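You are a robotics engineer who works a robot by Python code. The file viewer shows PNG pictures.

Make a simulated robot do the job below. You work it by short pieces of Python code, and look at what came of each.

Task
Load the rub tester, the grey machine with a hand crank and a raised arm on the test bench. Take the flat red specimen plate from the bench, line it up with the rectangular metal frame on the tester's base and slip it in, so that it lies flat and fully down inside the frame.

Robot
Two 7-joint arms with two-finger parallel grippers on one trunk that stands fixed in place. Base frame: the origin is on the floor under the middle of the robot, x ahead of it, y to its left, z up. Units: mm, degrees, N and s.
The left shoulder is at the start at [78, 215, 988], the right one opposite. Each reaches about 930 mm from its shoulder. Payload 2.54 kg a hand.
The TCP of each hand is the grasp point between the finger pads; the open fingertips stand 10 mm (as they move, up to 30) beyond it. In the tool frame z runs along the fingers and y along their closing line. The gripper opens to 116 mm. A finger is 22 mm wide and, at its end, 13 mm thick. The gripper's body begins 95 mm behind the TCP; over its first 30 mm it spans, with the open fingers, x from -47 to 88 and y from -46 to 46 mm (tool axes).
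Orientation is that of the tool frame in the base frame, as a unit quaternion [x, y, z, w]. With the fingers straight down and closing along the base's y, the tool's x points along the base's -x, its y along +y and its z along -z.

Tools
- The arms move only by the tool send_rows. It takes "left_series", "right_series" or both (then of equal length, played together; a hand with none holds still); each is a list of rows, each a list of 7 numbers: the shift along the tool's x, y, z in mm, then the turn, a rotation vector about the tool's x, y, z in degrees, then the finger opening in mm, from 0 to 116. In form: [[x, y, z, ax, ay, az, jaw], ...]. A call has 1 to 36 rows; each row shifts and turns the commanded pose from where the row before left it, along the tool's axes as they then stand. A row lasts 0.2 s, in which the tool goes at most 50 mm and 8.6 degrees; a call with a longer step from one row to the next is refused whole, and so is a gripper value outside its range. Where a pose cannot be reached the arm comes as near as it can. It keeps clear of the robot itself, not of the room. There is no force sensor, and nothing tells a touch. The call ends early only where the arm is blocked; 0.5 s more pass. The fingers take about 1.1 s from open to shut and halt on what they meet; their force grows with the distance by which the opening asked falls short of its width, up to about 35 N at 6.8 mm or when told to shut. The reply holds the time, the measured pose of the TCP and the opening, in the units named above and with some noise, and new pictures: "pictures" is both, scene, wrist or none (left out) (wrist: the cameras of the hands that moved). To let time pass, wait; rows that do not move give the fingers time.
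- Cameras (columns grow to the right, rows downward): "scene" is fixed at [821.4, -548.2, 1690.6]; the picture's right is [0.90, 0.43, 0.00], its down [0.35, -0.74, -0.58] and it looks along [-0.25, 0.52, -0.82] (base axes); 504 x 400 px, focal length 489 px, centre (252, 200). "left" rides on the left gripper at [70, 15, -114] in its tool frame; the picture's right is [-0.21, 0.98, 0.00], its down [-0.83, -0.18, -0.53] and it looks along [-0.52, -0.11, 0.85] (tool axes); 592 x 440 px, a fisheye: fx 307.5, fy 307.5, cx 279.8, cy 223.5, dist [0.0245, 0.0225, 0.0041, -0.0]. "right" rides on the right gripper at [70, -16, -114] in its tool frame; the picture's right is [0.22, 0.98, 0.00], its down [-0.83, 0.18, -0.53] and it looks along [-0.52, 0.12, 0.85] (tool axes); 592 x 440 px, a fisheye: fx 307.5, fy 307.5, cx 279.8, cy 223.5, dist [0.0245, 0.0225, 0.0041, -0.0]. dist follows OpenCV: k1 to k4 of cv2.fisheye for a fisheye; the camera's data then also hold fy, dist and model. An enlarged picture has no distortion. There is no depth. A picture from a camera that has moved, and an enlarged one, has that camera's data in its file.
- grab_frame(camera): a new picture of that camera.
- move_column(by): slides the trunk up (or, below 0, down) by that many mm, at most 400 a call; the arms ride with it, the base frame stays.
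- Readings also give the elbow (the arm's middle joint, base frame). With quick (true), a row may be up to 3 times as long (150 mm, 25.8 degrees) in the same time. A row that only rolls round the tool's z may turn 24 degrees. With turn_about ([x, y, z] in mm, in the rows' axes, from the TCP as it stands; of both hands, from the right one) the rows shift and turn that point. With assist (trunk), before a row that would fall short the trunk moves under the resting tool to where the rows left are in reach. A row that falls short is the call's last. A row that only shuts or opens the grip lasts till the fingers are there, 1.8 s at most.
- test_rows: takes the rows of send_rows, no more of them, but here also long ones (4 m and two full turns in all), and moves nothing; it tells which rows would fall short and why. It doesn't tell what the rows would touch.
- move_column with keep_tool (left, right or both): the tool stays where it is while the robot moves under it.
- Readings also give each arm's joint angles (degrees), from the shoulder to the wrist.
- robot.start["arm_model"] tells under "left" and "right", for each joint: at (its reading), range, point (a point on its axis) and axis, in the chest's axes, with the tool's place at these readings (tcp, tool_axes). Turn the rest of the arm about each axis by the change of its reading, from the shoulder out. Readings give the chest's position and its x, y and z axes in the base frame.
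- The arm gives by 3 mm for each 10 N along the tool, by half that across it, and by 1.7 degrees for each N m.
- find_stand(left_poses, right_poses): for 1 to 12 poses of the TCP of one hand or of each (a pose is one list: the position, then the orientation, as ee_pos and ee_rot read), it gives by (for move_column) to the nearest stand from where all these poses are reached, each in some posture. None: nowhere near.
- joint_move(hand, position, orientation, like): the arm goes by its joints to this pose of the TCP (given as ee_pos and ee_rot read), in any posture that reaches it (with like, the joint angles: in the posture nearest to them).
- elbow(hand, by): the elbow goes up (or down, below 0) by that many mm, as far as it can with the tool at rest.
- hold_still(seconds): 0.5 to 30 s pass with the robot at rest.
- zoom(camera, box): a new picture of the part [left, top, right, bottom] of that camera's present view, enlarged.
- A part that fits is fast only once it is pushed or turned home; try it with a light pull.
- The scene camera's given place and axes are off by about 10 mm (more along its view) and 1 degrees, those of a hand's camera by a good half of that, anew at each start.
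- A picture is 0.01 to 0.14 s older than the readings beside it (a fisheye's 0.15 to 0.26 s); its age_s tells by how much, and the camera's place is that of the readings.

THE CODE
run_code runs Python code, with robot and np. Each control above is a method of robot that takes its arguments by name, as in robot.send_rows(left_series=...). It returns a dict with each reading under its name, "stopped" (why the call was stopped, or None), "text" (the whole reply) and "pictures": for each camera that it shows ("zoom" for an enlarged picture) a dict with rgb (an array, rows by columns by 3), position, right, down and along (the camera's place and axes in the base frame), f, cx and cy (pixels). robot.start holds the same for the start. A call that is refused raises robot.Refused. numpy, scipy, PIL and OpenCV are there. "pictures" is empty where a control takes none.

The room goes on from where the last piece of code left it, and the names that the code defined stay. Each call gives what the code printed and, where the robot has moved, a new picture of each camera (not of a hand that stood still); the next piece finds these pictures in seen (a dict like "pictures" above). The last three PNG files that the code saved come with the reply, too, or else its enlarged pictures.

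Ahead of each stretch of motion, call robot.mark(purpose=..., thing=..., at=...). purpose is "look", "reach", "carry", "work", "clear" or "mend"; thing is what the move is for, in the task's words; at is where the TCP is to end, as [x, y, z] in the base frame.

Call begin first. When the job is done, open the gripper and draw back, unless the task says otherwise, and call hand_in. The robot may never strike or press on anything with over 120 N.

Request:
begin()

```text
The code runs in /workdir/runs/start0.
clock: 0.0
left_ee_pos: [472.2, 86.7, 1161.3]
left_ee_rot: [0.0, 1.0, 0.0, -0.001]
left_width: 115.9
left_joint angles: [139.8, 22.4, -96.6, 71.8, -48.2, 115.2, -123.7]
left_elbow: [291.4, 326.1, 1239.9]
right_ee_pos: [368.8, -174.5, 1116.9]
right_ee_rot: [0.001, 1.0, 0.0, 0.001]
right_width: 116.0
right_joint angles: [-13.6, 140.9, 56.6, 101.6, -33.3, 102.8, -128.6]
right_elbow: [156.0, -421.5, 1260.4]
trunk travel left (down, up): [-225.0, 64.0]
chest position: [48.0, 0.2, 989.2]
chest axes: [[1.0, 0.0, 0.0], [0.0, 1.0, 0.0], [0.0, 0.0, 1.0]]
at 0 s; pictures: scene, right, left
```

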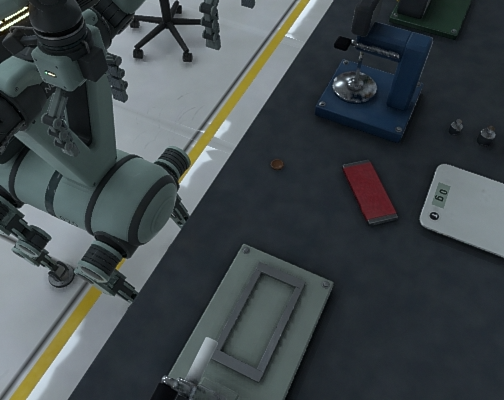

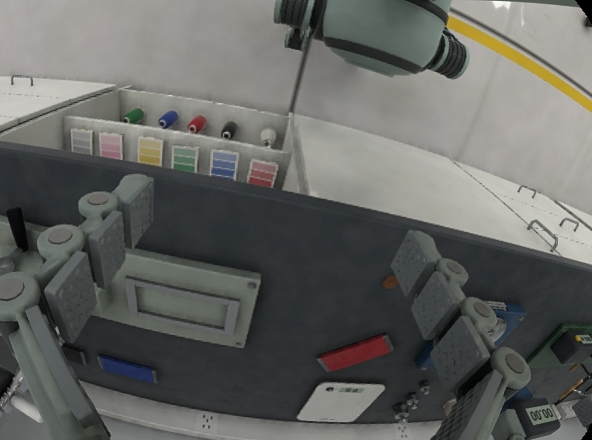

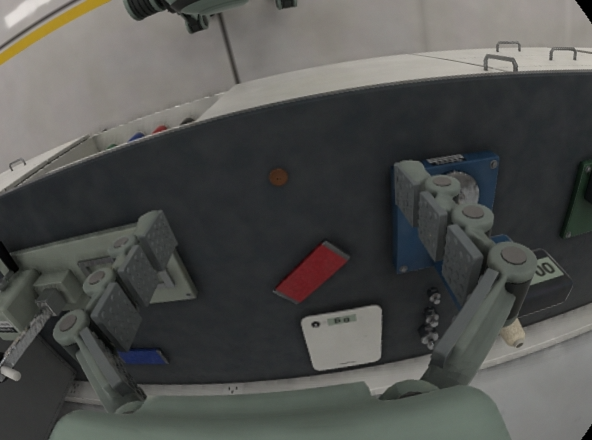

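```python
import cv2
from PIL import Image
print(robot.start.keys())
for k,v in robot.start['pictures'].items():
    print(k,{a:(b if a!='rgb' else b.shape) for a,b in v.items()})
print(robot.start['arm_model'])
Z={}
Z['s_plate']=robot.zoom(camera='scene',box=[320,145,420,235])
Z['s_frame']=robot.zoom(camera='scene',box=[170,230,350,400])
Z['r_frame']=robot.zoom(camera='right',box=[90,230,290,370])
for k,v in Z.items():
    print(k, v['text'], {a:(b if a!='rgb' else b.shape) for a,b in v['pictures']['zoom'].items()})
```

```text
dict_keys(['stopped', 'text', 'clock', 'left_ee_pos', 'left_ee_rot', 'left_width', 'left_joint angles', 'left_elbow', 'right_ee_pos', 'right_ee_rot', 'right_width', 'right_joint angles', 'right_elbow', 'trunk travel left (down, up)', 'chest position', 'chest axes', 'pictures', 'arm_model'])
scene {'position': array([ 821.4, -548.2, 1690.6]), 'right': array([0.9039, 0.4277, 0.    ]), 'down': array([ 0.3487, -0.7369, -0.5791]), 'along': array([-0.2477,  0.5235, -0.8152]), 'f': 488.7, 'cx': 252.0, 'cy': 200.0, 'age_s': 0.038, 'rgb': (400, 504, 3)}
right {'position': array([ 298.2, -189.3, 1231.1]), 'right': array([-0.2136,  0.9769, -0.0013]), 'down': array([0.8249, 0.1811, 0.5355]), 'along': array([ 0.5233,  0.1133, -0.8445]), 'f': 307.5, 'cx': 279.8, 'cy': 223.5, 'fy': 307.5, 'dist': array([ 0.0245,  0.0225,  0.0041, -0.    ]), 'model': 'fisheye', 'age_s': 0.236, 'rgb': (440, 592, 3)}
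left {'position': array([ 402.7,  102.3, 1276.5]), 'right': array([ 2.136e-01,  9.769e-01, -3.000e-04]), 'down': array([ 0.8261, -0.1805,  0.5337]), 'along': array([ 0.5214, -0.1142, -0.8456]), 'f': 307.5, 'cx': 279.8, 'cy': 223.5, 'fy': 307.5, 'dist': array([ 0.0245,  0.0225,  0.0041, -0.    ]), 'model': 'fisheye', 'age_s': 0.168, 'rgb': (440, 592, 3)}
{'left': {'at': [139.84, 22.42, -96.63, 71.76, -48.18, 115.16, -123.73], 'range': [[-66.0, 170.0], [-23.0, 147.0], [-147.0, 147.0], [2.0, 144.0], [-164.0, 164.0], [-115.0, 115.0], [-172.0, 172.0]], 'point': [[30.0, 150.6, 0.0], [30.0, 215.0, 0.0], [92.6, 255.1, 74.2], [245.3, 330.1, 251.5], [309.3, 261.3, 309.9], [425.5, 87.2, 408.2], [425.5, 87.2, 353.2]], 'axis': [[0.0, -1.0, 0.0], [-0.7642, 0.0, 0.645], [-0.5962, -0.3815, -0.7064], [0.7307, 0.1068, -0.6743], [-0.5026, 0.7526, -0.4254], [0.8316, 0.5554, 0.0001], [-0.0002, 0.0001, 1.0]], 'slides': [False, False, False, False, False, False, False], 'tcp': [425.5, 87.2, 173.2], 'tool_axes': [[-1.0, -0.0001, -0.0002], [-0.0001, 1.0, -0.0001], [0.0002, -0.0001, -1.0]]}, 'right': {'at': [-13.64, 140.88, 56.59, 101.62, -33.3, 102.75, -128.59], 'range': [[-66.0, 170.0], [-23.0, 147.0], [-147.0, 147.0], [2.0, 144.0], [-164.0, 164.0], [-115.0, 115.0], [-172.0, 172.0]], 'point': [[30.0, -150.6, 0.0], [30.0, -215.0, 0.0], [49.2, -281.3, 79.2], [107.2, -422.9, 271.5], [179.7, -349.8, 312.0], [320.5, -173.8, 363.4], [320.6, -173.7, 308.4]], 'axis': [[0.0, -1.0, 0.0], [-0.9718, 0.0, 0.2358], [0.183, -0.631, 0.7539], [-0.7293, 0.4271, 0.5345], [0.6089, 0.7615, 0.2223], [-0.7809, 0.6247, -0.001], [0.0018, 0.0006, -1.0]], 'slides': [False, False, False, False, False, False, False], 'tcp': [320.9, -173.6, 128.4], 'tool_axes': [[-1.0, 0.0013, -0.0018], [0.0013, 1.0, 0.0006], [0.0018, 0.0006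, -1.0]]}}
s_plate 4.44 times; it has an f, cx and cy of its own {'position': array([ 821.4, -548.2, 1690.6]), 'right': array([0.9039, 0.4277, 0.    ]), 'down': array([ 0.3487, -0.7369, -0.5791]), 'along': array([-0.2477,  0.5235, -0.8152]), 'f': 2171.9, 'cx': -272.4, 'cy': 244.4, 'age_s': 0.038, 'rgb': (400, 504, 3)}
s_frame 2.35 times; it has an f, cx and cy of its own {'position': array([ 821.4, -548.2, 1690.6]), 'right': array([0.9039, 0.4277, 0.    ]), 'down': array([ 0.3487, -0.7369, -0.5791]), 'along': array([-0.2477,  0.5235, -0.8152]), 'f': 1149.8, 'cx': 233.2, 'cy': -70.6, 'age_s': 0.038, 'rgb': (400, 504, 3)}
r_frame 2.43 times; it has an f, cx and cy of its own {'position': array([ 298.2, -189.3, 1231.1]), 'right': array([-0.2136,  0.9769, -0.0013]), 'down': array([0.8249, 0.1811, 0.5355]), 'along': array([ 0.5233,  0.1133, -0.8445]), 'f': 747.8, 'cx': 565.1, 'cy': 69.8, 'age_s': 0.236, 'rgb': (592, 592, 3)}
at 0 s; pictures: 002_zoom.png, 003_zoom.png, 004_zoom.png
```

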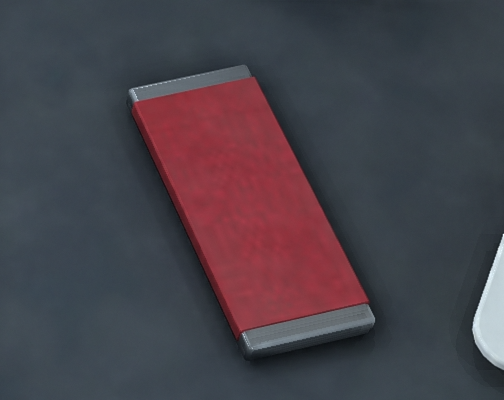

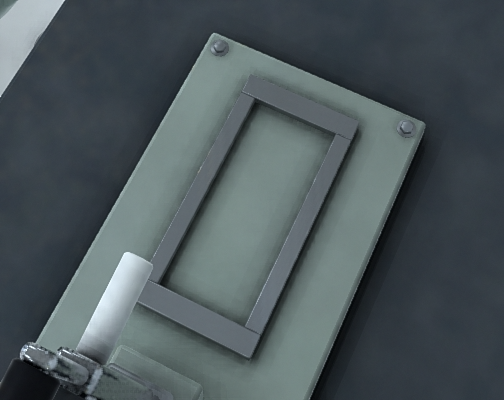

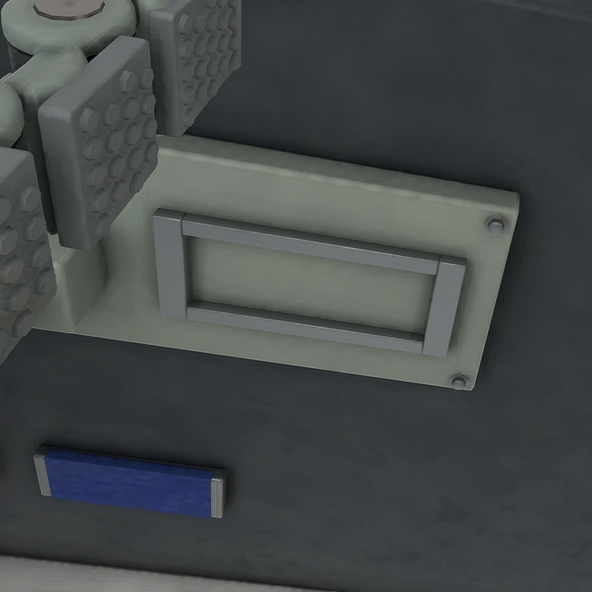

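```python
Z['r_plate']=robot.zoom(camera='right',box=[305,305,405,400])
Z['l_plate']=robot.zoom(camera='left',box=[262,225,362,320])
Z['l_frame']=robot.zoom(camera='left',box=[0,190,220,390])
for k in ['r_plate','l_plate','l_frame']:
    v=Z[k]
    print(k, v['text'], {a:(b if a!='rgb' else b.shape) for a,b in v['pictures']['zoom'].items()})
```

```text
r_plate 4.77 times; it has an f, cx and cy of its own {'position': array([ 298.2, -189.3, 1231.1]), 'right': array([-0.2136,  0.9769, -0.0013]), 'down': array([0.8249, 0.1811, 0.5355]), 'along': array([ 0.5233,  0.1133, -0.8445]), 'f': 1465.8, 'cx': -116.7, 'cy': -398.4, 'age_s': 0.236, 'rgb': (592, 592, 3)}
l_plate 5.63 times; it has an f, cx and cy of its own {'position': array([ 402.7,  102.3, 1276.5]), 'right': array([ 2.136e-01,  9.769e-01, -3.000e-04]), 'down': array([ 0.8261, -0.1805,  0.5337]), 'along': array([ 0.5214, -0.1142, -0.8456]), 'f': 1732.1, 'cx': 103.5, 'cy': 4.9, 'age_s': 0.168, 'rgb': (592, 592, 3)}
l_frame 1.66 times; it has an f, cx and cy of its own {'position': array([ 402.7,  102.3, 1276.5]), 'right': array([ 2.136e-01,  9.769e-01, -3.000e-04]), 'down': array([ 0.8261, -0.1805,  0.5337]), 'along': array([ 0.5214, -0.1142, -0.8456]), 'f': 510.4, 'cx': 692.6, 'cy': 126.7, 'age_s': 0.168, 'rgb': (592, 592, 3)}
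at 0 s; pictures: 005_zoom.png, 006_zoom.png, 007_zoom.png
```

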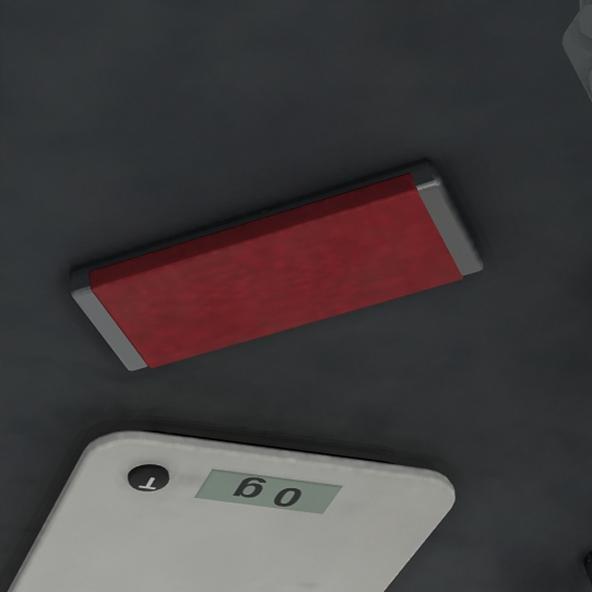

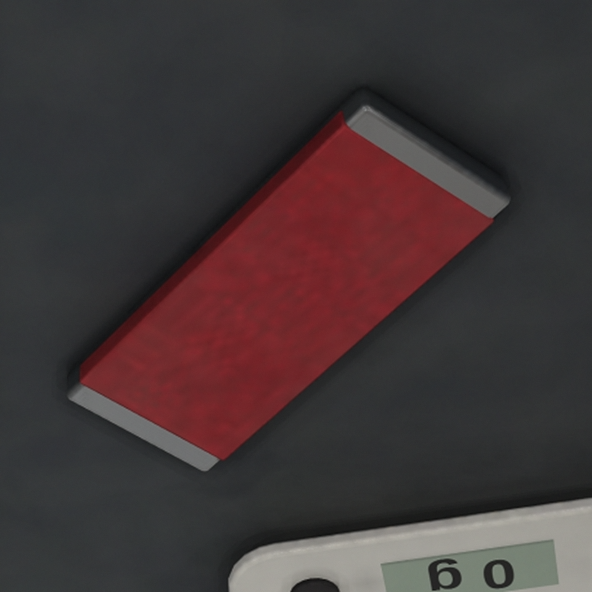

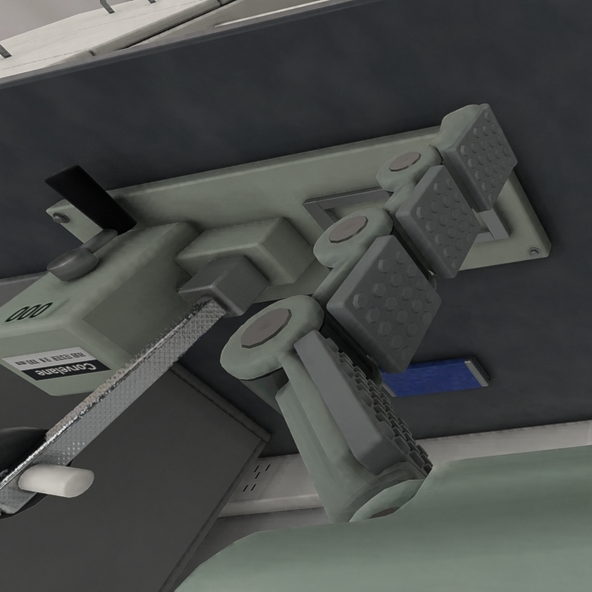

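```python
from scipy.spatial.transform import Rotation as Rot
from scipy.optimize import least_squares
np.set_printoptions(precision=2,suppress=True,linewidth=160)
def P(z): return z['pictures']['zoom'] if 'pictures' in z else z
def ray(c,uv):
    c=P(c)
    x=(uv[0]-c['cx'])/c['f']; y=(uv[1]-c['cy'])/c.get('fy',c['f'])
    if c.get('model')=='fisheye':
        p=cv2.fisheye.undistortPoints(np.array([[[x,y]]],float),np.eye(3),np.array(c['dist'],float))[0,0]; x,y=p
    d=x*np.array(c['right'])+y*np.array(c['down'])+np.array(c['along'])
    return np.array(c['position'],float),d/np.linalg.norm(d)
def proj(c,X):
    c=P(c); X=np.atleast_2d(X)-np.array(c['position'])
    x=X@c['right'];y=X@c['down'];z=X@c['along']
    if c.get('model')=='fisheye':
        r=np.hypot(x,y);th=np.arctan2(r,z);k=c['dist']
        td=th*(1+k[0]*th**2+k[1]*th**4+k[2]*th**6+k[3]*th**8)
        return np.c_[c['cx']+c['f']*td*x/r,c['cy']+c['f']*td*y/r]
    return np.c_[c['cx']+c['f']*x/z,c['cy']+c['f']*y/z]
def tri(obs):
    A=np.zeros((3,3));b=np.zeros(3);rs=[ray(c,uv) for c,uv in obs]
    for o,d in rs:
        M=np.eye(3)-np.outer(d,d);A+=M;b+=M@o
    X=np.linalg.solve(A,b)
    return X,[round(float(np.linalg.norm(np.cross(X-o,d))),1) for o,d in rs]
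def onz(c,uv,z):
    o,d=ray(c,uv);return o+d*(z-o[2])/d[2]
pl={'A':[(133,102),(417,187),(346,124)],'B':[(255,77),(463,275),(493,219)],'C':[(369,301),(149,367),(220,460)],'D':[(241,332),(90,288),(80,383)]}
for k,v in pl.items():
    obs=list(zip([Z['s_plate'],Z['r_plate'],Z['l_plate']],v))
    print(k,tri(obs),tri(obs[1:]),tri(obs[:2]))
fr={'A':[(249,76),(466,264)],'B':[(358,121),(447,356)],'C':[(251,358),(161,316)]}
for k,v in fr.items():
    print(k,tri(list(zip([Z['s_frame'],Z['r_frame']],v))))
print(tri([(Z['s_frame'],(406,127)),(Z['r_frame'],(459,382)),(Z['l_frame'],(534,252))]))
print(tri([(Z['s_frame'],(219,47)),(Z['r_frame'],(496,225))]))
```

```text
A (array([711.81, 109.89, 888.2 ]), [12.5, 8.6, 14.0]) (array([704.57, 103.31, 889.34]), [9.5, 9.5]) (array([717.77, 109.62, 894.22]), [7.6, 7.6])
B (array([758.73, 148.73, 887.05]), [13.6, 8.5, 16.1]) (array([746.64, 139.75, 891.46]), [10.3, 10.3]) (array([765.13, 149.28, 893.81]), [7.5, 7.5])
C (array([843.39,  49.34, 885.8 ]), [12.1, 10.4, 16.3]) (array([833.19,  43.53, 888.11]), [12.0, 12.0]) (array([848.12,  47.14, 895.77]), [6.6, 6.6])
D (array([797.64,  11.08, 885.44]), [10.8, 10.4, 14.5]) (array([791.95,   6.46, 885.3 ]), [11.3, 11.3]) (array([802.03,   8.24, 894.96]), [6.5, 6.5])
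A (array([ 652.34, -170.54,  908.3 ]), [5.2, 5.2])
B (array([ 741.83, -170.46,  909.17]), [5.1, 5.1])
C (array([ 740.99, -357.92,  908.38]), [3.8, 3.8])
(array([ 772.69, -153.92,  893.26]), [7.7, 11.8, 12.9])
(array([ 619.66, -156.87,  905.19]), [6.0, 6.0])
at 0 s; pictures: none, as the robot has not moved
```

```python
Z['s_blue']=robot.zoom(camera='scene',box=[295,0,475,150])
Z['s_rf']=robot.zoom(camera='scene',box=[10,30,160,170])
Z['s_lf']=robot.zoom(camera='scene',box=[180,0,280,70])
for k in ['s_blue','s_rf','s_lf']:
    v=Z[k]
    print(k, v['text'], {a:(b if a!='rgb' else b.shape) for a,b in v['pictures']['zoom'].items() if a in('f','cx','cy','rgb')})
S=robot.start['pictures']
# check zoom convention against the raw fisheye
for k,cam,uv in [('r_plate','right',(417,187)),('l_plate','left',(346,124)),('l_frame','left',(534,252))]:
    o,d=ray(Z[k],uv); print(k,proj(S[cam],o+500*d))
```

```text
s_blue 2.67 times; it has an f, cx and cy of its own {'f': 1303.1, 'cx': -102.7, 'cy': 533.3, 'rgb': (400, 504, 3)}
s_rf 2.86 times; it has an f, cx and cy of its own {'f': 1396.2, 'cx': 720.0, 'cy': 485.7, 'rgb': (400, 504, 3)}
s_lf 5.04 times; it has an f, cx and cy of its own {'f': 2462.9, 'cx': 362.9, 'cy': 1008.0, 'rgb': (400, 504, 3)}
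r_plate [[383.22 336.93]]
l_plate [[322.55 244.5 ]]
l_frame [[188.47 295.67]]
at 0 s; pictures: 008_zoom.png, 009_zoom.png, 010_zoom.png
```

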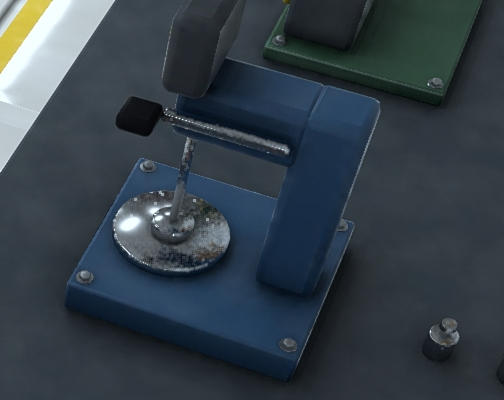

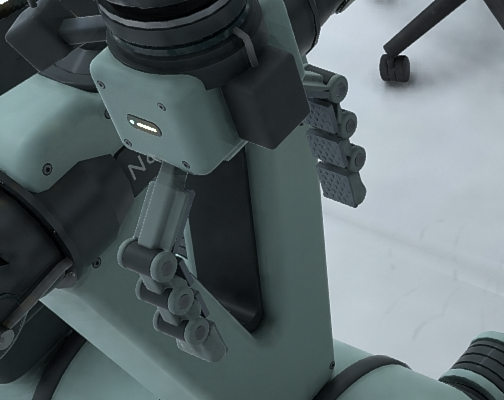

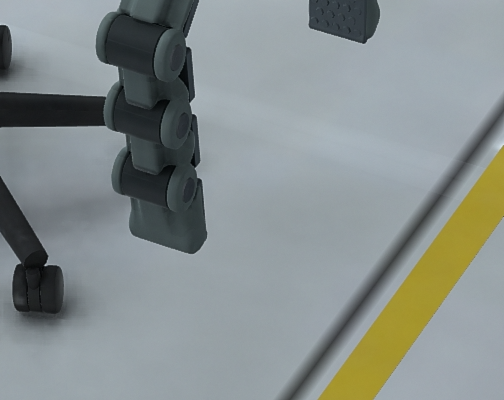

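```python
Z['l_tipR']=robot.zoom(camera='left',box=[370,135,520,285])
Z['l_tipL']=robot.zoom(camera='left',box=[90,190,220,320])
Z['r_tipR']=robot.zoom(camera='right',box=[365,215,535,385])
for k in ['l_tipR','l_tipL','r_tipR']:
    v=Z[k]
    print(k, v['text'], {a:(b if a!='rgb' else b.shape) for a,b in v['pictures']['zoom'].items() if a in('f','cx','cy','rgb')})
```

```text
l_tipR 2.81 times; it has an f, cx and cy of its own {'f': 863.8, 'cx': -260.7, 'cy': 345.4, 'rgb': (592, 592, 3)}
l_tipL 3.67 times; it has an f, cx and cy of its own {'f': 1127.7, 'cx': 814.5, 'cy': 158.5, 'rgb': (592, 592, 3)}
r_tipR 2.19 times; it has an f, cx and cy of its own {'f': 673.6, 'cx': -191.3, 'cy': 59.9, 'rgb': (592, 592, 3)}
at 0 s; pictures: 011_zoom.png, 012_zoom.png, 013_zoom.png
```

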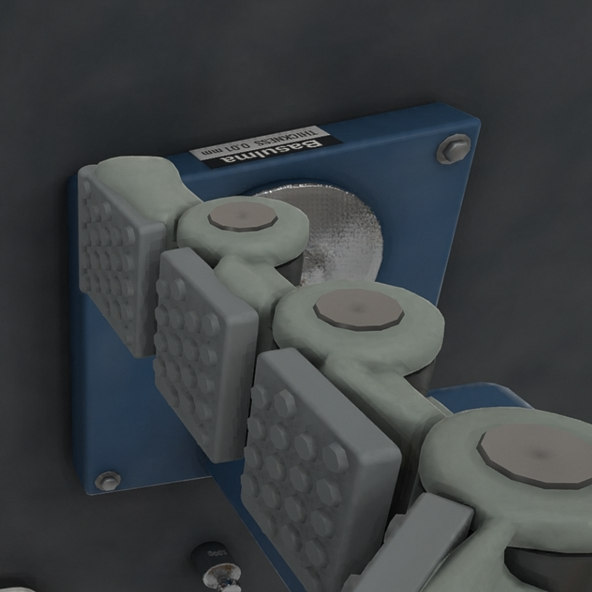

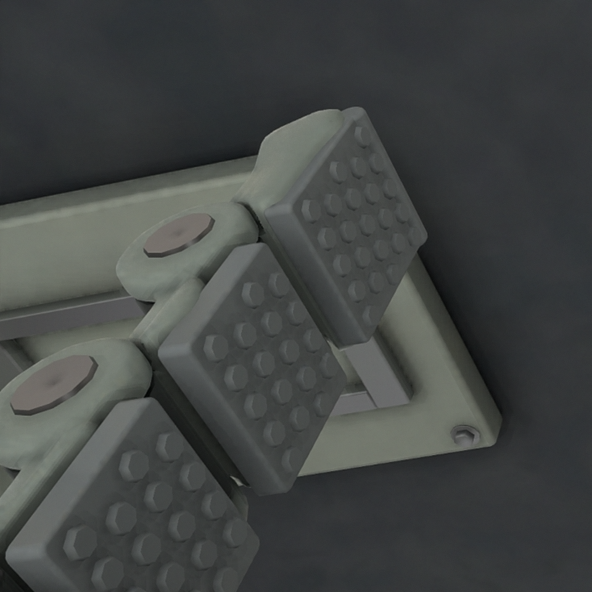

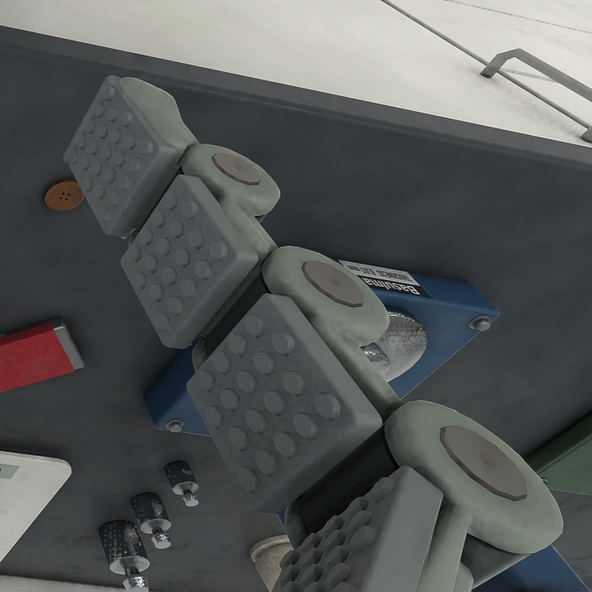

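```python
Z['r_tipL']=robot.zoom(camera='right',box=[80,155,180,255])
Z['s_frame2']=robot.zoom(camera='scene',box=[235,245,325,315])
Z['s_frame3']=robot.zoom(camera='scene',box=[195,320,285,390])
for k in ['r_tipL','s_frame2','s_frame3']:
    v=Z[k]
    print(k, v['text'], {a:(b if a!='rgb' else b.shape) for a,b in v['pictures']['zoom'].items() if a in('f','cx','cy','rgb')})
```

```text
r_tipL 4.56 times; it has an f, cx and cy of its own {'f': 1400.7, 'cx': 1062.4, 'cy': 395.3, 'rgb': (592, 592, 3)}
s_frame2 5.60 times; it has an f, cx and cy of its own {'f': 2736.6, 'cx': 95.2, 'cy': -248.0, 'rgb': (400, 504, 3)}
s_frame3 5.60 times; it has an f, cx and cy of its own {'f': 2736.6, 'cx': 319.2, 'cy': -668.0, 'rgb': (400, 504, 3)}
at 0 s; pictures: 014_zoom.png, 015_zoom.png, 016_zoom.png
```

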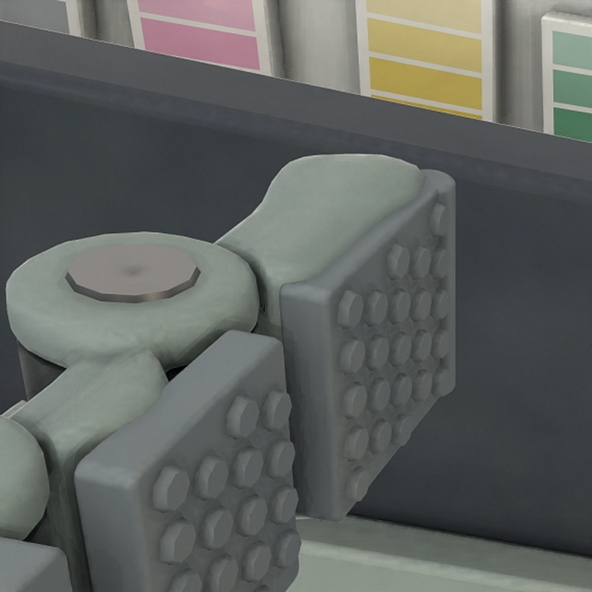

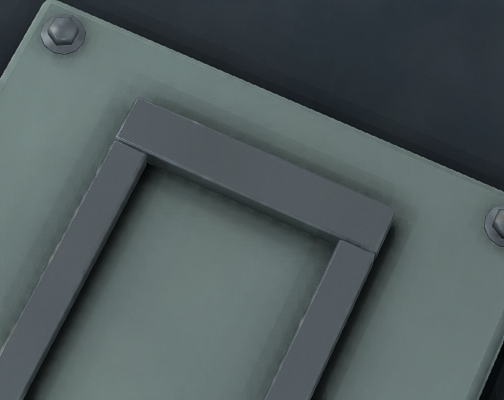

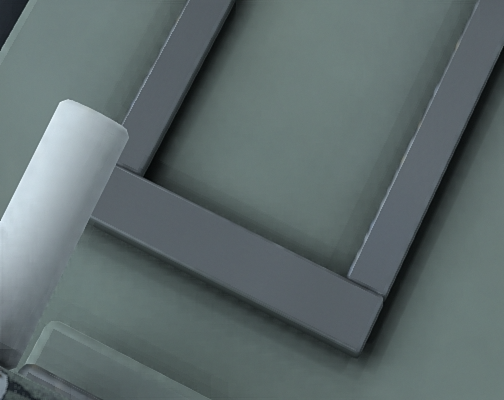

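```python
st=robot.start
def pose(r,h): return np.array(r[h+'_ee_pos'],float),Rot.from_quat(r[h+'_ee_rot']).as_matrix()
PL=pose(st,'left');PR=pose(st,'right')
def T(p,v): return p[0]+p[1]@np.array(v,float)
known=[('l_tipR',(80,168),PL,(11,58,10)),('l_tipR',(80,290),PL,(-11,58,10)),('l_tipL',(360,108),PL,(11,-58,10)),('l_tipL',(427,240),PL,(-11,-58,10)),
('r_tipR',(109,76),PR,(11,58,10)),('r_tipR',(63,160),PR,(-11,58,10)),('r_tipL',(453,178),PR,(11,-58,10)),('r_tipL',(455,388),PR,(-11,-58,10)),
('s_rf',(327,200),PR,(11,58,10)),('s_rf',(358,208),PR,(-11,58,10)),('s_lf',(309,30),PL,(11,58,10)),('s_lf',(366,43),PL,(-11,58,10))]
for k,uv,p,v in known:
    X=T(p,v);o,d=ray(Z[k],uv);e=(o+d*((X-o)@d))-X
    print(k,uv,proj(Z[k],X)[0],'tool err',p[1].T@e)
```

```text
l_tipR (80, 168) [ 93.68 173.62] tool err [ 0.91 -1.71  0.97]
l_tipR (80, 290) [ 93.55 297.08] tool err [ 1.05 -1.78  1.24]
l_tipL (360, 108) [351.95 117.89] tool err [0.69 1.09 0.95]
l_tipL (427, 240) [419.93 251.88] tool err [0.93 1.07 1.2 ]
r_tipR (109, 76) [81.76 40.98] tool err [-3.9   5.79 -5.94]
r_tipR (63, 160) [ 41.17 120.86] tool err [-4.81  5.17 -6.97]
r_tipL (453, 178) [477.89 125.57] tool err [-4.45 -1.31 -2.81]
r_tipL (455, 388) [478.33 325.65] tool err [-5.24 -0.91 -4.1 ]
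s_rf (327, 200) [319.47 243.42] tool err [  2.86  18.67 -17.21]
s_rf (358, 208) [350.94 254.99] tool err [  3.65  19.69 -18.62]
s_lf (309, 30) [282.1  113.23] tool err [ -2.36  18.2  -23.43]
s_lf (366, 43) [336.88 129.15] tool err [ -2.64  18.78 -24.2 ]
at 0 s; pictures: none, as the robot has not moved
```

```python
# views: name -> (camera data, which camera, tool pose or None)
V={}
for k,v in Z.items():
    cam={'s':'scene','r':'right','l':'left'}[k[0]]
    V[k]=(P(v),cam,{'scene':None,'right':PR,'left':PL}[cam])
V['S']=(S['scene'],'scene',None);V['R']=(S['right'],'right',PR);V['L']=(S['left'],'left',PL)
def corr(view,C):
    c,cam,tp=V[view]; c=dict(c); d=C[cam]
    A=np.array([c['right'],c['down'],c['along']],float).T
    u,_,vt=np.linalg.svd(A);A=u@vt
    c['position']=np.array(c['position'])+A@d[:3]
    A2=A@Rot.from_rotvec(np.radians(d[3:6])).as_matrix()
    c['right'],c['down'],c['along']=A2.T
    return c
OBS={
'pA':[('s_plate',(133,102)),('r_plate',(417,187)),('l_plate',(346,124))],
'pB':[('s_plate',(255,77)),('r_plate',(463,275)),('l_plate',(493,219))],
'pC':[('s_plate',(369,301)),('r_plate',(149,367)),('l_plate',(220,460))],
'pD':[('s_plate',(241,332)),('r_plate',(90,288)),('l_plate',(80,383))],
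'fA':[('s_frame2',(136,98)),('r_frame',(466,264))],
'fB':[('s_frame2',(394,209)),('r_frame',(447,356)),('l_tipL',(410,403))],
'fC':[('s_frame3',(359,353)),('r_frame',(161,316))],
'iA':[('s_frame2',(147,154)),('r_frame',(437,275))],
'iB':[('s_frame2',(339,240)),('r_frame',(424,341))],
'iC':[('s_frame3',(348,277)),('r_frame',(187,306))],
'iD':[('s_frame3',(140,175)),('r_frame',(183,235))],
'b1':[('s_frame',(406,127)),('r_frame',(459,383)),('l_tipL',(465,438))],
'b2':[('s_frame2',(63,31)),('r_frame',(496,225))],
'bl1':[('s_blue',(148,165)),('l_tipR',(455,151)),('r_tipR',(482,324))],
'bl2':[('s_blue',(288,344)),('l_tipR',(108,482)),('r_tipR',(175,427))],
'coin':[('S',(277.5,164)),('L',(278.5,177.5)),('r_tipR',(64,196))],
'btn':[('S',(434.5,216)),('r_plate',(148,479)),('L',(316,324.5))],
}
def solve(OBS,known,extra=None,verbose=True):
    names=list(OBS);cams=['scene','right','left']
    X0=np.array([tri([(V[k][0],uv) for k,uv in OBS[n]])[0] for n in names])
    def unpack(p):
        return {c:p[6*i:6*i+6] for i,c in enumerate(cams)},dict(zip(names,p[18:].reshape(-1,3)))
    def res(p):
        C,X=unpack(p);r=[]
        cv={k:corr(k,C) for k in V}
        for n in names:
            for k,uv in OBS[n]:
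                r+=list((proj(cv[k],X[n])[0]-uv)/(1.2 if len(k)>1 else 0.6))
        for k,uv,tp,v in known:
            Xk=T(tp,v);o,d=ray(cv[k],uv);e=(o+d*((Xk-o)@d))-Xk
            r+=list(e/(1.5 if k[0]=='s' else 0.9))
        r+=list(C['scene']/np.array([8,8,14,.8,.8,.8]))
        for c in('right','left'): r+=list(C[c]/np.array([4,4,5,.5,.5,.5]))
        if extra: r+=extra(X)
        return np.array(r)
    s=least_squares(res,np.r_[np.zeros(18),X0.ravel()],loss='soft_l1',f_scale=2)
    C,X=unpack(s.x)
    cov=np.linalg.inv(s.jac.T@s.jac);sd=np.sqrt(np.diag(cov))
    if verbose:
        print('cost',s.cost)
        for i,c in enumerate(cams):print(c,C[c],sd[6*i:6*i+6])
        for i,n in enumerate(names):print(n,X[n],sd[18+3*i:21+3*i],[np.round(proj(corr(k,C),X[n])[0]-uv,1).tolist() for k,uv in OBS[n]])
    return C,X
def extra(X):
    r=[]
    for g in (['pA','pB','pC','pD'],['fA','fB','fC','iA','iB','iC','iD'],['b1','b2'],['bl1','bl2']):
        m=np.mean([X[n][2] for n in g]); r+=[(X[n][2]-m)/0.3 for n in g]
    return r
C,X=solve(OBS,known,extra)
d=lambda a,b:np.linalg.norm(X[a]-X[b])
print('plate',d('pA','pB'),d('pC','pD'),d('pA','pD'),d('pB','pC'))
print('inner',d('iA','iB'),d('iC','iD'),d('iA','iD'),d('iB','iC'),'outer',d('fA','fB'),d('fB','fC'))
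```

```text
cost 18.21156853875557
scene [ 3.72  9.09 14.47 -0.89 -0.65 -0.6 ] [4.2  3.61 3.72 0.24 0.27 0.19]
right [-1.98 -4.88  8.58  0.88  0.19 -0.34] [0.69 0.66 0.91 0.19 0.16 0.16]
left [ 1.22  0.1  -4.44 -0.52 -0.31  0.12] [0.88 0.8  1.02 0.23 0.23 0.2 ]
pA [713.89 105.33 870.32] [1.71 1.6  1.94] [[1.0, -0.3], [0.5, 0.4], [-0.9, -0.5]]
pB [759.81 144.27 870.28] [1.93 1.83 1.98] [[-0.9, 0.0], [-0.2, 0.4], [0.3, 0.3]]
pC [845.39  43.95 870.53] [2.31 1.84 2.02] [[-0.9, 2.2], [0.1, -0.3], [1.3, 0.1]]
pD [800.08   5.13 870.32] [2.08 1.64 1.97] [[0.1, 0.3], [0.8, 0.4], [-0.5, -0.0]]
fA [ 654.07 -175.76  884.79] [1.67 1.24 1.77] [[-0.1, -0.4], [-0.6, 0.6]]
fB [ 743.79 -175.28  884.94] [2.01 1.41 1.78] [[0.4, -0.1], [-0.8, -0.1], [0.0, -0.8]]
fC [ 744.95 -365.    884.93] [2.36 1.68 1.79] [[0.2, -0.0], [-0.1, -0.7]]
iA [ 666.05 -192.22  884.95] [1.74 1.26 1.77] [[0.4, -0.0], [-0.3, -1.1]]
iB [ 732.32 -192.48  884.83] [1.99 1.39 1.78] [[0.0, -0.3], [-0.6, 0.3]]
iC [ 733.02 -347.73  884.82] [2.27 1.62 1.79] [[-0.3, 0.0], [0.2, 1.0]]
iD [ 666.69 -348.08  884.9 ] [2.02 1.56 1.77] [[0.3, -0.1], [-0.5, -0.7]]
b1 [ 776.93 -161.76  880.46] [2.25 1.54 1.85] [[0.3, -0.1], [0.3, -0.4], [-0.3, 0.2]]
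b2 [ 621.01 -162.29  880.46] [1.55 1.18 1.82] [[-0.1, 0.1], [0.2, 0.1]]
bl1 [610.71 396.5  892.47] [1.82 2.84 2.26] [[0.6, -0.3], [0.1, -0.6], [-0.9, -0.1]]
bl2 [786.1  240.59 892.34] [2.24 2.29 2.25] [[-0.2, -0.8], [-0.3, 0.8], [0.2, -0.3]]
coin [583.8   59.39 862.51] [1.53 1.36 1.91] [[-0.1, 0.3], [-0.1, 0.3], [0.7, -0.3]]
btn [913.45  64.63 878.13] [2.73 2.12 2.43] [[-0.0, 0.0], [0.2, -0.3], [-0.1, 0.5]]
plate 60.208353541676146 59.66479786970119 132.1679434100491 131.86612032637467
inner 66.27335780032575 66.32618086086173 155.86110374571788 155.24890207472848 outer 89.72893219244257 189.71800250665925
at 0 s; pictures: none, as the robot has not moved
```

```python
cv={k:corr(k,C) for k in V}
def zbelow(view,Xtop,uv):
    zs=np.arange(-40,5,0.1);p=proj(cv[view],Xtop+np.outer(zs,[0,0,1]));e=np.linalg.norm(p-uv,axis=1);i=e.argmin();return round(zs[i],1),round(e[i],1)
print('plate thick',zbelow('r_plate',X['pD'],(90,270)),zbelow('r_plate',X['pA'],(411,173)),zbelow('l_plate',X['pD'],(81,367)),zbelow('l_plate',X['pA'],(341,111)))
for n,uv in [('plate end',(134,371)),('plate end',(484,268)),('pe',(71,290)),('pe',(440,181))]: print(n,onz(cv['r_plate'],uv,869.5))
# blue machine
print('blue base',[onz(cv['s_blue'],uv,889) for uv in [(67,283),(296,364),(354,223),(140,158)]])
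for th in [0,10,15,20,25,30,35,40,45,50,55,60]:
    out=[]
    for name,c,u in [('pick',np.array([779.8,74.7,865.]),np.array([-0.651,0.759,0])),('place',np.array([699.5,-270.1,885.]),np.array([0,1.,0]))]:
        t=np.radians(th);back=u*np.sin(t)+np.array([0,0,np.cos(t)])
        low=u*np.cos(t)-np.array([0,0,np.sin(t)])
        w=c-11*low*(1 if th else 0)*min(1,th/30)+back*(235+25)
        out.append((name,w.round().tolist(),round(np.linalg.norm(w-[78,215,1053])),round(np.linalg.norm(w-[78,-215,1053]))))
    print(th,out)
def up(k,s=3,box=None,name=None):
    im=P(Z[k])['rgb'] if isinstance(k,str) else k
    if box: im=im[box[1]:box[3],box[0]:box[2]]
    Image.fromarray(cv2.resize(im,None,fx=s,fy=s,interpolation=cv2.INTER_CUBIC)).save(name or 'up.png')
Z['r_f2']=robot.zoom(camera='right',box=[200,265,270,350])
Z['r_f3']=robot.zoom(camera='right',box=[110,260,180,330])
```

```text
plate thick (np.float64(-7.9), np.float64(1.5)) (np.float64(-6.4), np.float64(1.3)) (np.float64(-7.3), np.float64(1.2)) (np.float64(-6.4), np.float64(1.7))
plate end [851.3   39.51 869.5 ]
plate end [754.61 151.05 869.5 ]
pe [804.01  -1.73 869.5 ]
pe [709.57 112.66 869.5 ]
blue base [array([599.54, 228.96, 889.  ]), array([798.36, 224.98, 889.  ]), array([796.93, 406.59, 889.  ]), array([599.57, 405.9 , 889.  ])]
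0 [('pick', [780.0, 75.0, 1125.0], 719, 763), ('place', [700.0, -270.0, 1145.0], 794, 631)]
10 [('pick', [753.0, 106.0, 1122.0], 687, 750), ('place', [700.0, -229.0, 1142.0], 769, 628)]
15 [('pick', [739.0, 122.0, 1118.0], 671, 745), ('place', [700.0, -208.0, 1138.0], 757, 627)]
20 [('pick', [726.0, 137.0, 1112.0], 656, 740), ('place', [700.0, -188.0, 1132.0], 745, 627)]
25 [('pick', [714.0, 152.0, 1105.0], 641, 736), ('place', [700.0, -169.0, 1125.0], 734, 627)]
30 [('pick', [701.0, 166.0, 1096.0], 627, 732), ('place', [700.0, -150.0, 1116.0], 723, 628)]
35 [('pick', [689.0, 181.0, 1084.0], 612, 728), ('place', [700.0, -130.0, 1104.0], 713, 629)]
40 [('pick', [676.0, 195.0, 1071.0], 599, 726), ('place', [700.0, -111.0, 1091.0], 703, 631)]
45 [('pick', [665.0, 208.0, 1057.0], 587, 724), ('place', [700.0, -94.0, 1077.0], 694, 634)]
50 [('pick', [655.0, 221.0, 1041.0], 577, 723), ('place', [700.0, -78.0, 1061.0], 687, 636)]
55 [('pick', [645.0, 232.0, 1023.0], 568, 723), ('place', [700.0, -63.0, 1043.0], 681, 640)]
60 [('pick', [637.0, 241.0, 1005.0], 562, 723), ('place', [700.0, -50.0, 1025.0], 676, 644)]
at 0 s; pictures: 017_zoom.png, 018_zoom.png
```

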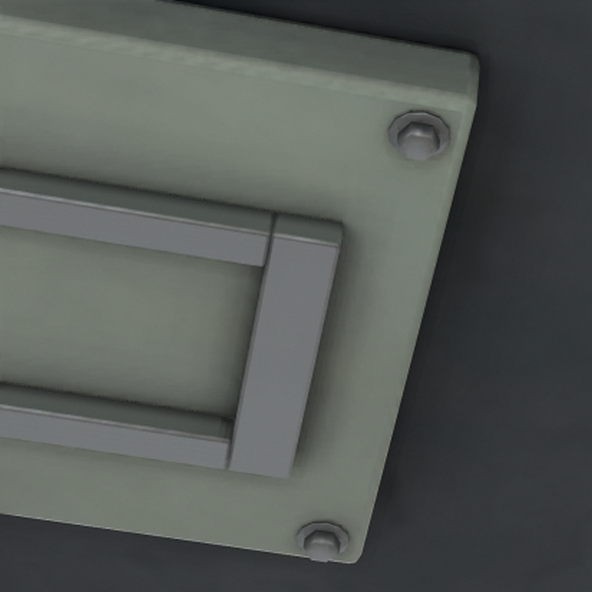

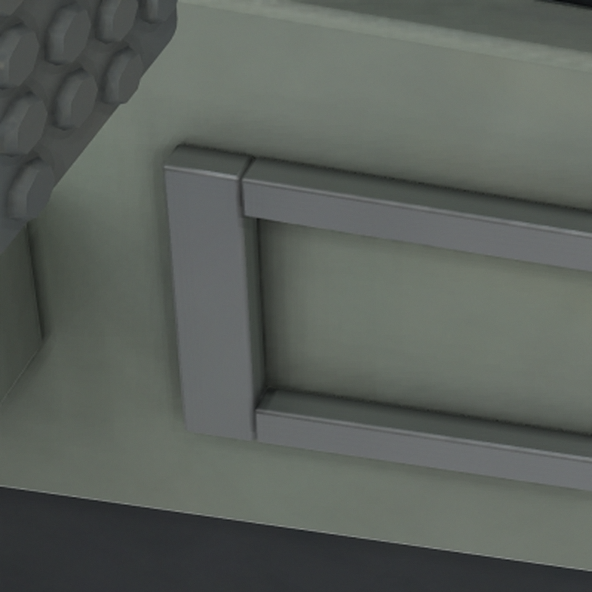

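```python
for k in ['r_f2','r_f3']: V[k]=(P(Z[k]),'right',PR)
cv={k:corr(k,C) for k in V}
Xt=onz(cv['r_f2'],(270,236),884.9);print('frame h',Xt,zbelow('r_f2',Xt,(274,213)))
Xt=onz(cv['r_f3'],(241,178),884.9);print('frame h',Xt,zbelow('r_f3',Xt,(251,156)))
Xt=onz(cv['r_f3'],(257,411),884.9);print('frame h in',Xt,zbelow('r_f3',Xt,(268,391)))
Xt=onz(cv['r_f2'],(474,102),878);print('base h',Xt,zbelow('r_f2',Xt,(478,55)))
print('peg tip',tri([(cv['s_frame3'],(93,118)),(cv['l_frame'],(84,483))]))
print('peg root',tri([(cv['s_frame'],(88,362)),(cv['l_frame'],(22,478))]))
Z['l_dial']=robot.zoom(camera='left',box=[440,200,592,360])
Z['r_dial']=robot.zoom(camera='right',box=[460,310,592,440])
Z['r_tester']=robot.zoom(camera='right',box=[0,190,200,440])
```

```text
frame h [ 656.5  -192.43  884.9 ] (np.float64(-7.6), np.float64(0.5))
frame h [ 655.08 -348.2   884.9 ] (np.float64(-6.7), np.float64(3.3))
frame h in [ 733.63 -347.52  884.9 ] (np.float64(-6.3), np.float64(0.1))
base h [ 609.12 -151.27  878.  ] (np.float64(-16.8), np.float64(0.2))
peg tip (array([ 699.6 , -399.68, 1116.92]), [1.0, 1.0])
peg root (array([ 697.49, -453.13, 1110.74]), [2.5, 2.5])
at 0 s; pictures: 019_zoom.png, 020_zoom.png, 021_zoom.png
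```

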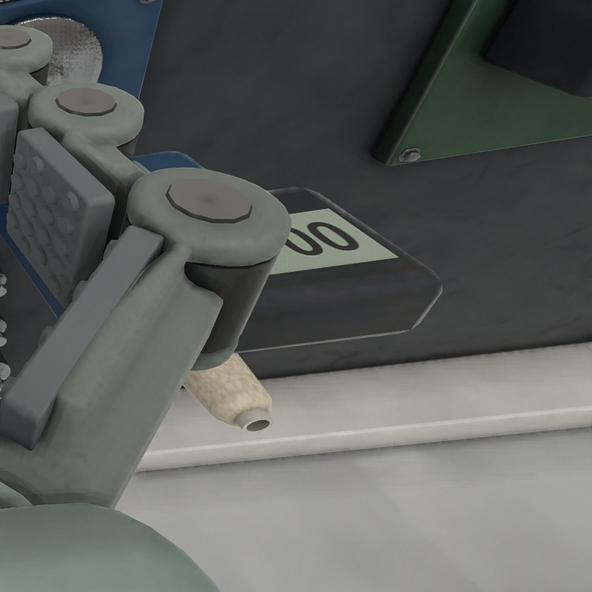

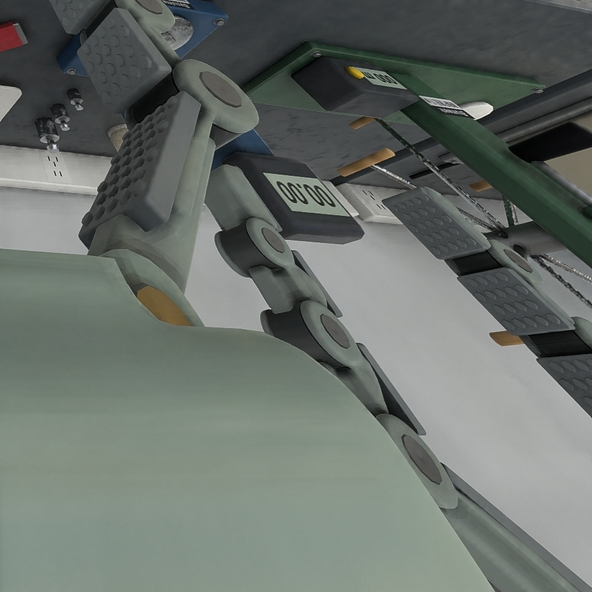

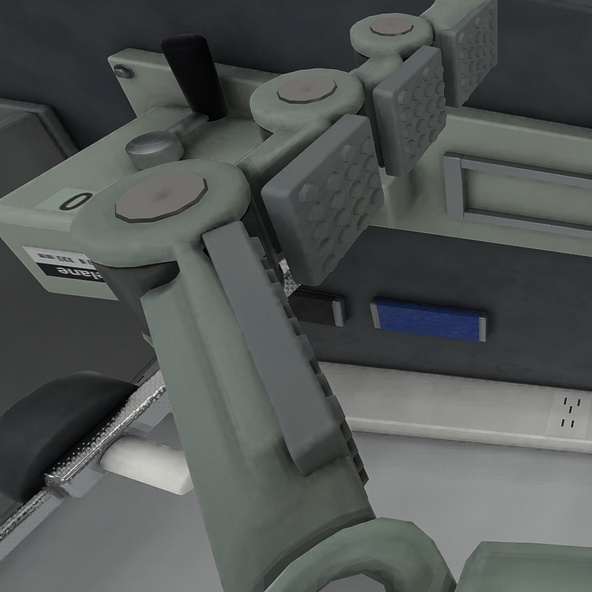

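```python
from scipy.spatial.transform import Slerp
from scipy.interpolate import CubicSpline
def onplane_tool(view,uv,tp,ax,val):
    o,d=ray(corr(view,C),uv);o=tp[1].T@(o-tp[0]);d=tp[1].T@d
    return o+d*(val-o[ax])/d[ax]
for k in ['r_dial','r_tester']: V[k]=(P(Z[k]),'right',PR)
V['l_dial']=(P(Z['l_dial']),'left',PL)
for xx in (11,13):
  print('knuckles',onplane_tool('r_tipR',(238,168),PR,0,xx),onplane_tool('r_tipR',(333,282),PR,0,xx),onplane_tool('r_tipR',(483,462),PR,0,xx),onplane_tool('r_dial',(160,312),PR,0,xx))
cv={k:corr(k,C) for k in V}
print('dial',tri([(cv['l_dial'],(338,238)),(cv['r_dial'],(318,197))]))
print('knob',[onz(cv['s_blue'],(138,115),z) for z in (980,1020,1060)])
def orient(u,th,camside):
    # u: horizontal unit vector the wrist leans toward; camside=+1: tool x toward u, -1: away
    u=np.array([u[0],u[1],0.]);u/=np.linalg.norm(u);t=np.radians(th);ez=np.array([0,0,1.])
    z=-(u*np.sin(t)+ez*np.cos(t));x=camside*(u*np.cos(t)-ez*np.sin(t))
    return np.c_[x,np.cross(z,x),z]
def rows_from(poses,jaws):
    out=[]
    for (p0,R0),(p1,R1),j in zip(poses[:-1],poses[1:],jaws):
        out.append([*map(float,R0.T@(p1-p0)),*map(float,np.degrees(Rot.from_matrix(R0.T@R1).as_rotvec())),float(j)])
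    return out
def ease(t): return 0.5*(1-np.cos(np.pi*t))*0.7+0.3*t
def bez(ps,s):
    ps=[np.array(p,float) for p in ps]
    while len(ps)>1: ps=[a*(1-s)+b*s for a,b in zip(ps[:-1],ps[1:])]
    return ps[0]
def path(p0,R0,ctrl,R1,n,j0,j1,rs=(0,1),js=(0,1),es=ease):
    sl=Slerp([0,1],Rot.from_matrix([R0,R1]));poses=[(p0,R0)];jaws=[]
    for i in range(1,n+1):
        t=i/n;s=es(t)
        tr=np.clip((t-rs[0])/(rs[1]-rs[0]),0,1);tj=np.clip((t-js[0])/(js[1]-js[0]),0,1)
        poses.append((bez([p0]+list(ctrl),s),sl(np.clip(ease(tr),0,1)).as_matrix()));jaws.append(j0+(j1-j0)*tj)
    return poses,jaws
def chk(rows):
    a=np.array(rows);print(len(a),'rows, max step',np.linalg.norm(a[:,:3],axis=1).max().round(1),np.linalg.norm(a[:,3:6],axis=1).max().round(1))
pc=np.mean([X[n] for n in('pA','pB','pC','pD')],axis=0)
u=(X['pA']+X['pB']-X['pC']-X['pD']);u[2]=0;u/=np.linalg.norm(u);print(pc,u)
TH=18
RgL=orient(u,TH,-1)
ext=25
gL=np.r_[pc[:2],863]+4*RgL[:,0]*0+np.array([0,0,11*np.sin(np.radians(TH))])-ext*RgL[:,2]
hL=gL-70*RgL[:,2]
print(gL,hL)
poses,jaws=path(PL[0],PL[1],[PL[0]*0.4+hL*0.6+[0,-10,50],hL],RgL,24,116,78,js=(0.3,0.8))
rows=rows_from(poses,jaws);chk(rows)
down=rows_from([(hL,RgL),(hL/2+gL/2,RgL),(gL,RgL)],[78,78])
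print(robot.test_rows(left_series=rows+down)['text'])
q=lambda R:Rot.from_matrix(R).as_quat().tolist()
RvR=orient([0,1],0,1)
RsL=orient([0,1],TH,-1)
print(robot.find_stand(left_poses=[[*gL,*q(RgL)],[690,-12,890,*q(RsL)]],right_poses=[[690,-20,888,*q(RvR)],[699.5,-270,910,*q(RvR)],[690,-20,970,*q(RvR)]])['text'])
print(robot.find_stand(left_poses=[[699.5,-262,910,*q(RsL)]])['text'])
print(robot.find_stand(right_poses=[[*gL,*q(RgL)]])['text'])
```

```text
knuckles [ 11.   72.9 -14.3] [ 11.    73.07 -38.94] [ 11.    73.24 -63.81] [ 11.    31.61 -96.67]
knuckles [ 13.    69.83 -17.38] [ 13.    69.99 -41.18] [ 13.    70.16 -65.2 ] [ 13.    29.95 -96.93]
dial (array([ 642.03,  349.79, 1092.05]), [2.6, 2.6])
knob [array([605.49, 345.61, 980.  ]), array([ 618.12,  294.2 , 1020.  ]), array([ 630.74,  242.79, 1060.  ])]
[779.79  74.67 870.36] [-0.65  0.76  0.  ]
[774.77  80.54 890.18] [760.69  96.96 956.75]
24 rows, max step 20.6 7.6
every row is in reach
by: None
by: None
by: None
at 0 s; pictures: scene
```

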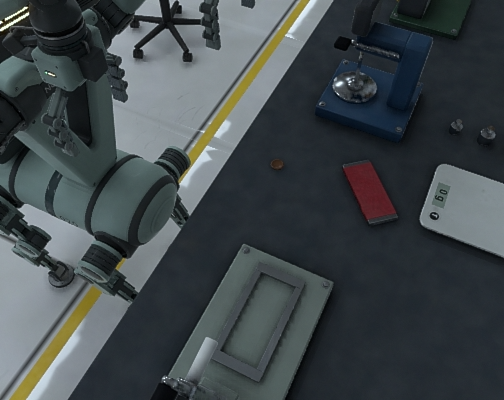

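```python
for nm,kw in [('L pick',dict(left_poses=[[*gL,*q(RgL)]])),('L set',dict(left_poses=[[690,-12,890,*q(RsL)]])),('R pick',dict(right_poses=[[690,-20,888,*q(RvR)]])),('R frame',dict(right_poses=[[699.5,-270,910,*q(RvR)]])),('R hover',dict(right_poses=[[690,-20,970,*q(RvR)]])),('R hover2',dict(right_poses=[[690,-40,940,*q(RvR)]]))]:
    kw={k:[[float(a) for a in p] for p in v] for k,v in kw.items()}
    print(nm,robot.find_stand(**kw)['text'])
# whole sequences
seqL=[(PL[0],PL[1]),(hL,RgL),(gL,RgL),(gL+[-10,-10,35],RgL),(np.array([690,-15,920.]),RsL),(np.array([690,-15,890.]),RsL),(np.array([660,10,980.]),RsL)]
print(robot.test_rows(left_series=rows_from(seqL,[78]*9))['text'])
for sx,sy in [(690,-20),(680,-30),(670,-40)]:
    seqR=[(PR[0],PR[1]),(np.array([sx,sy,955.]),RvR),(np.array([sx,sy,888.]),RvR),(np.array([sx,sy-20,945.]),RvR),(np.array([699.5,-270,950.]),RvR),(np.array([699.5,-270,910.]),RvR),(np.array([680,-260,1000.]),RvR)]
    print(sx,sy,robot.test_rows(right_series=rows_from(seqR,[78]*9))['text'])
```

```text
L pick by: None
L set by: 0.0
R pick by: 0.0
R frame by: 0.0
R hover by: None
R hover2 by: None
every row is in reach
690 -20 right hand would fall short: row 1, 2, 3, 4, 5, 6 (row 1: joint 2 at its end (1 is at the shoulder); short by 247.0 mm and 57.0 degrees; another posture of the arm reaches the last pose; with assist the robot looks for a place from which the rows are in reach)
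680 -30 right hand would fall short: row 1, 2, 3, 4, 5, 6 (row 1: joint 2 at its end (1 is at the shoulder); short by 230.0 mm and 54.0 degrees; another posture of the arm reaches the last pose; with assist the robot looks for a place from which the rows are in reach)
670 -40 right hand would fall short: row 1, 2, 3, 4, 5, 6 (row 1: joint 2 at its end (1 is at the shoulder); short by 214.0 mm and 52.0 degrees; another posture of the arm reaches the last pose; with assist the robot looks for a place from which the rows are in reach)
at 0 s; pictures: scene
```

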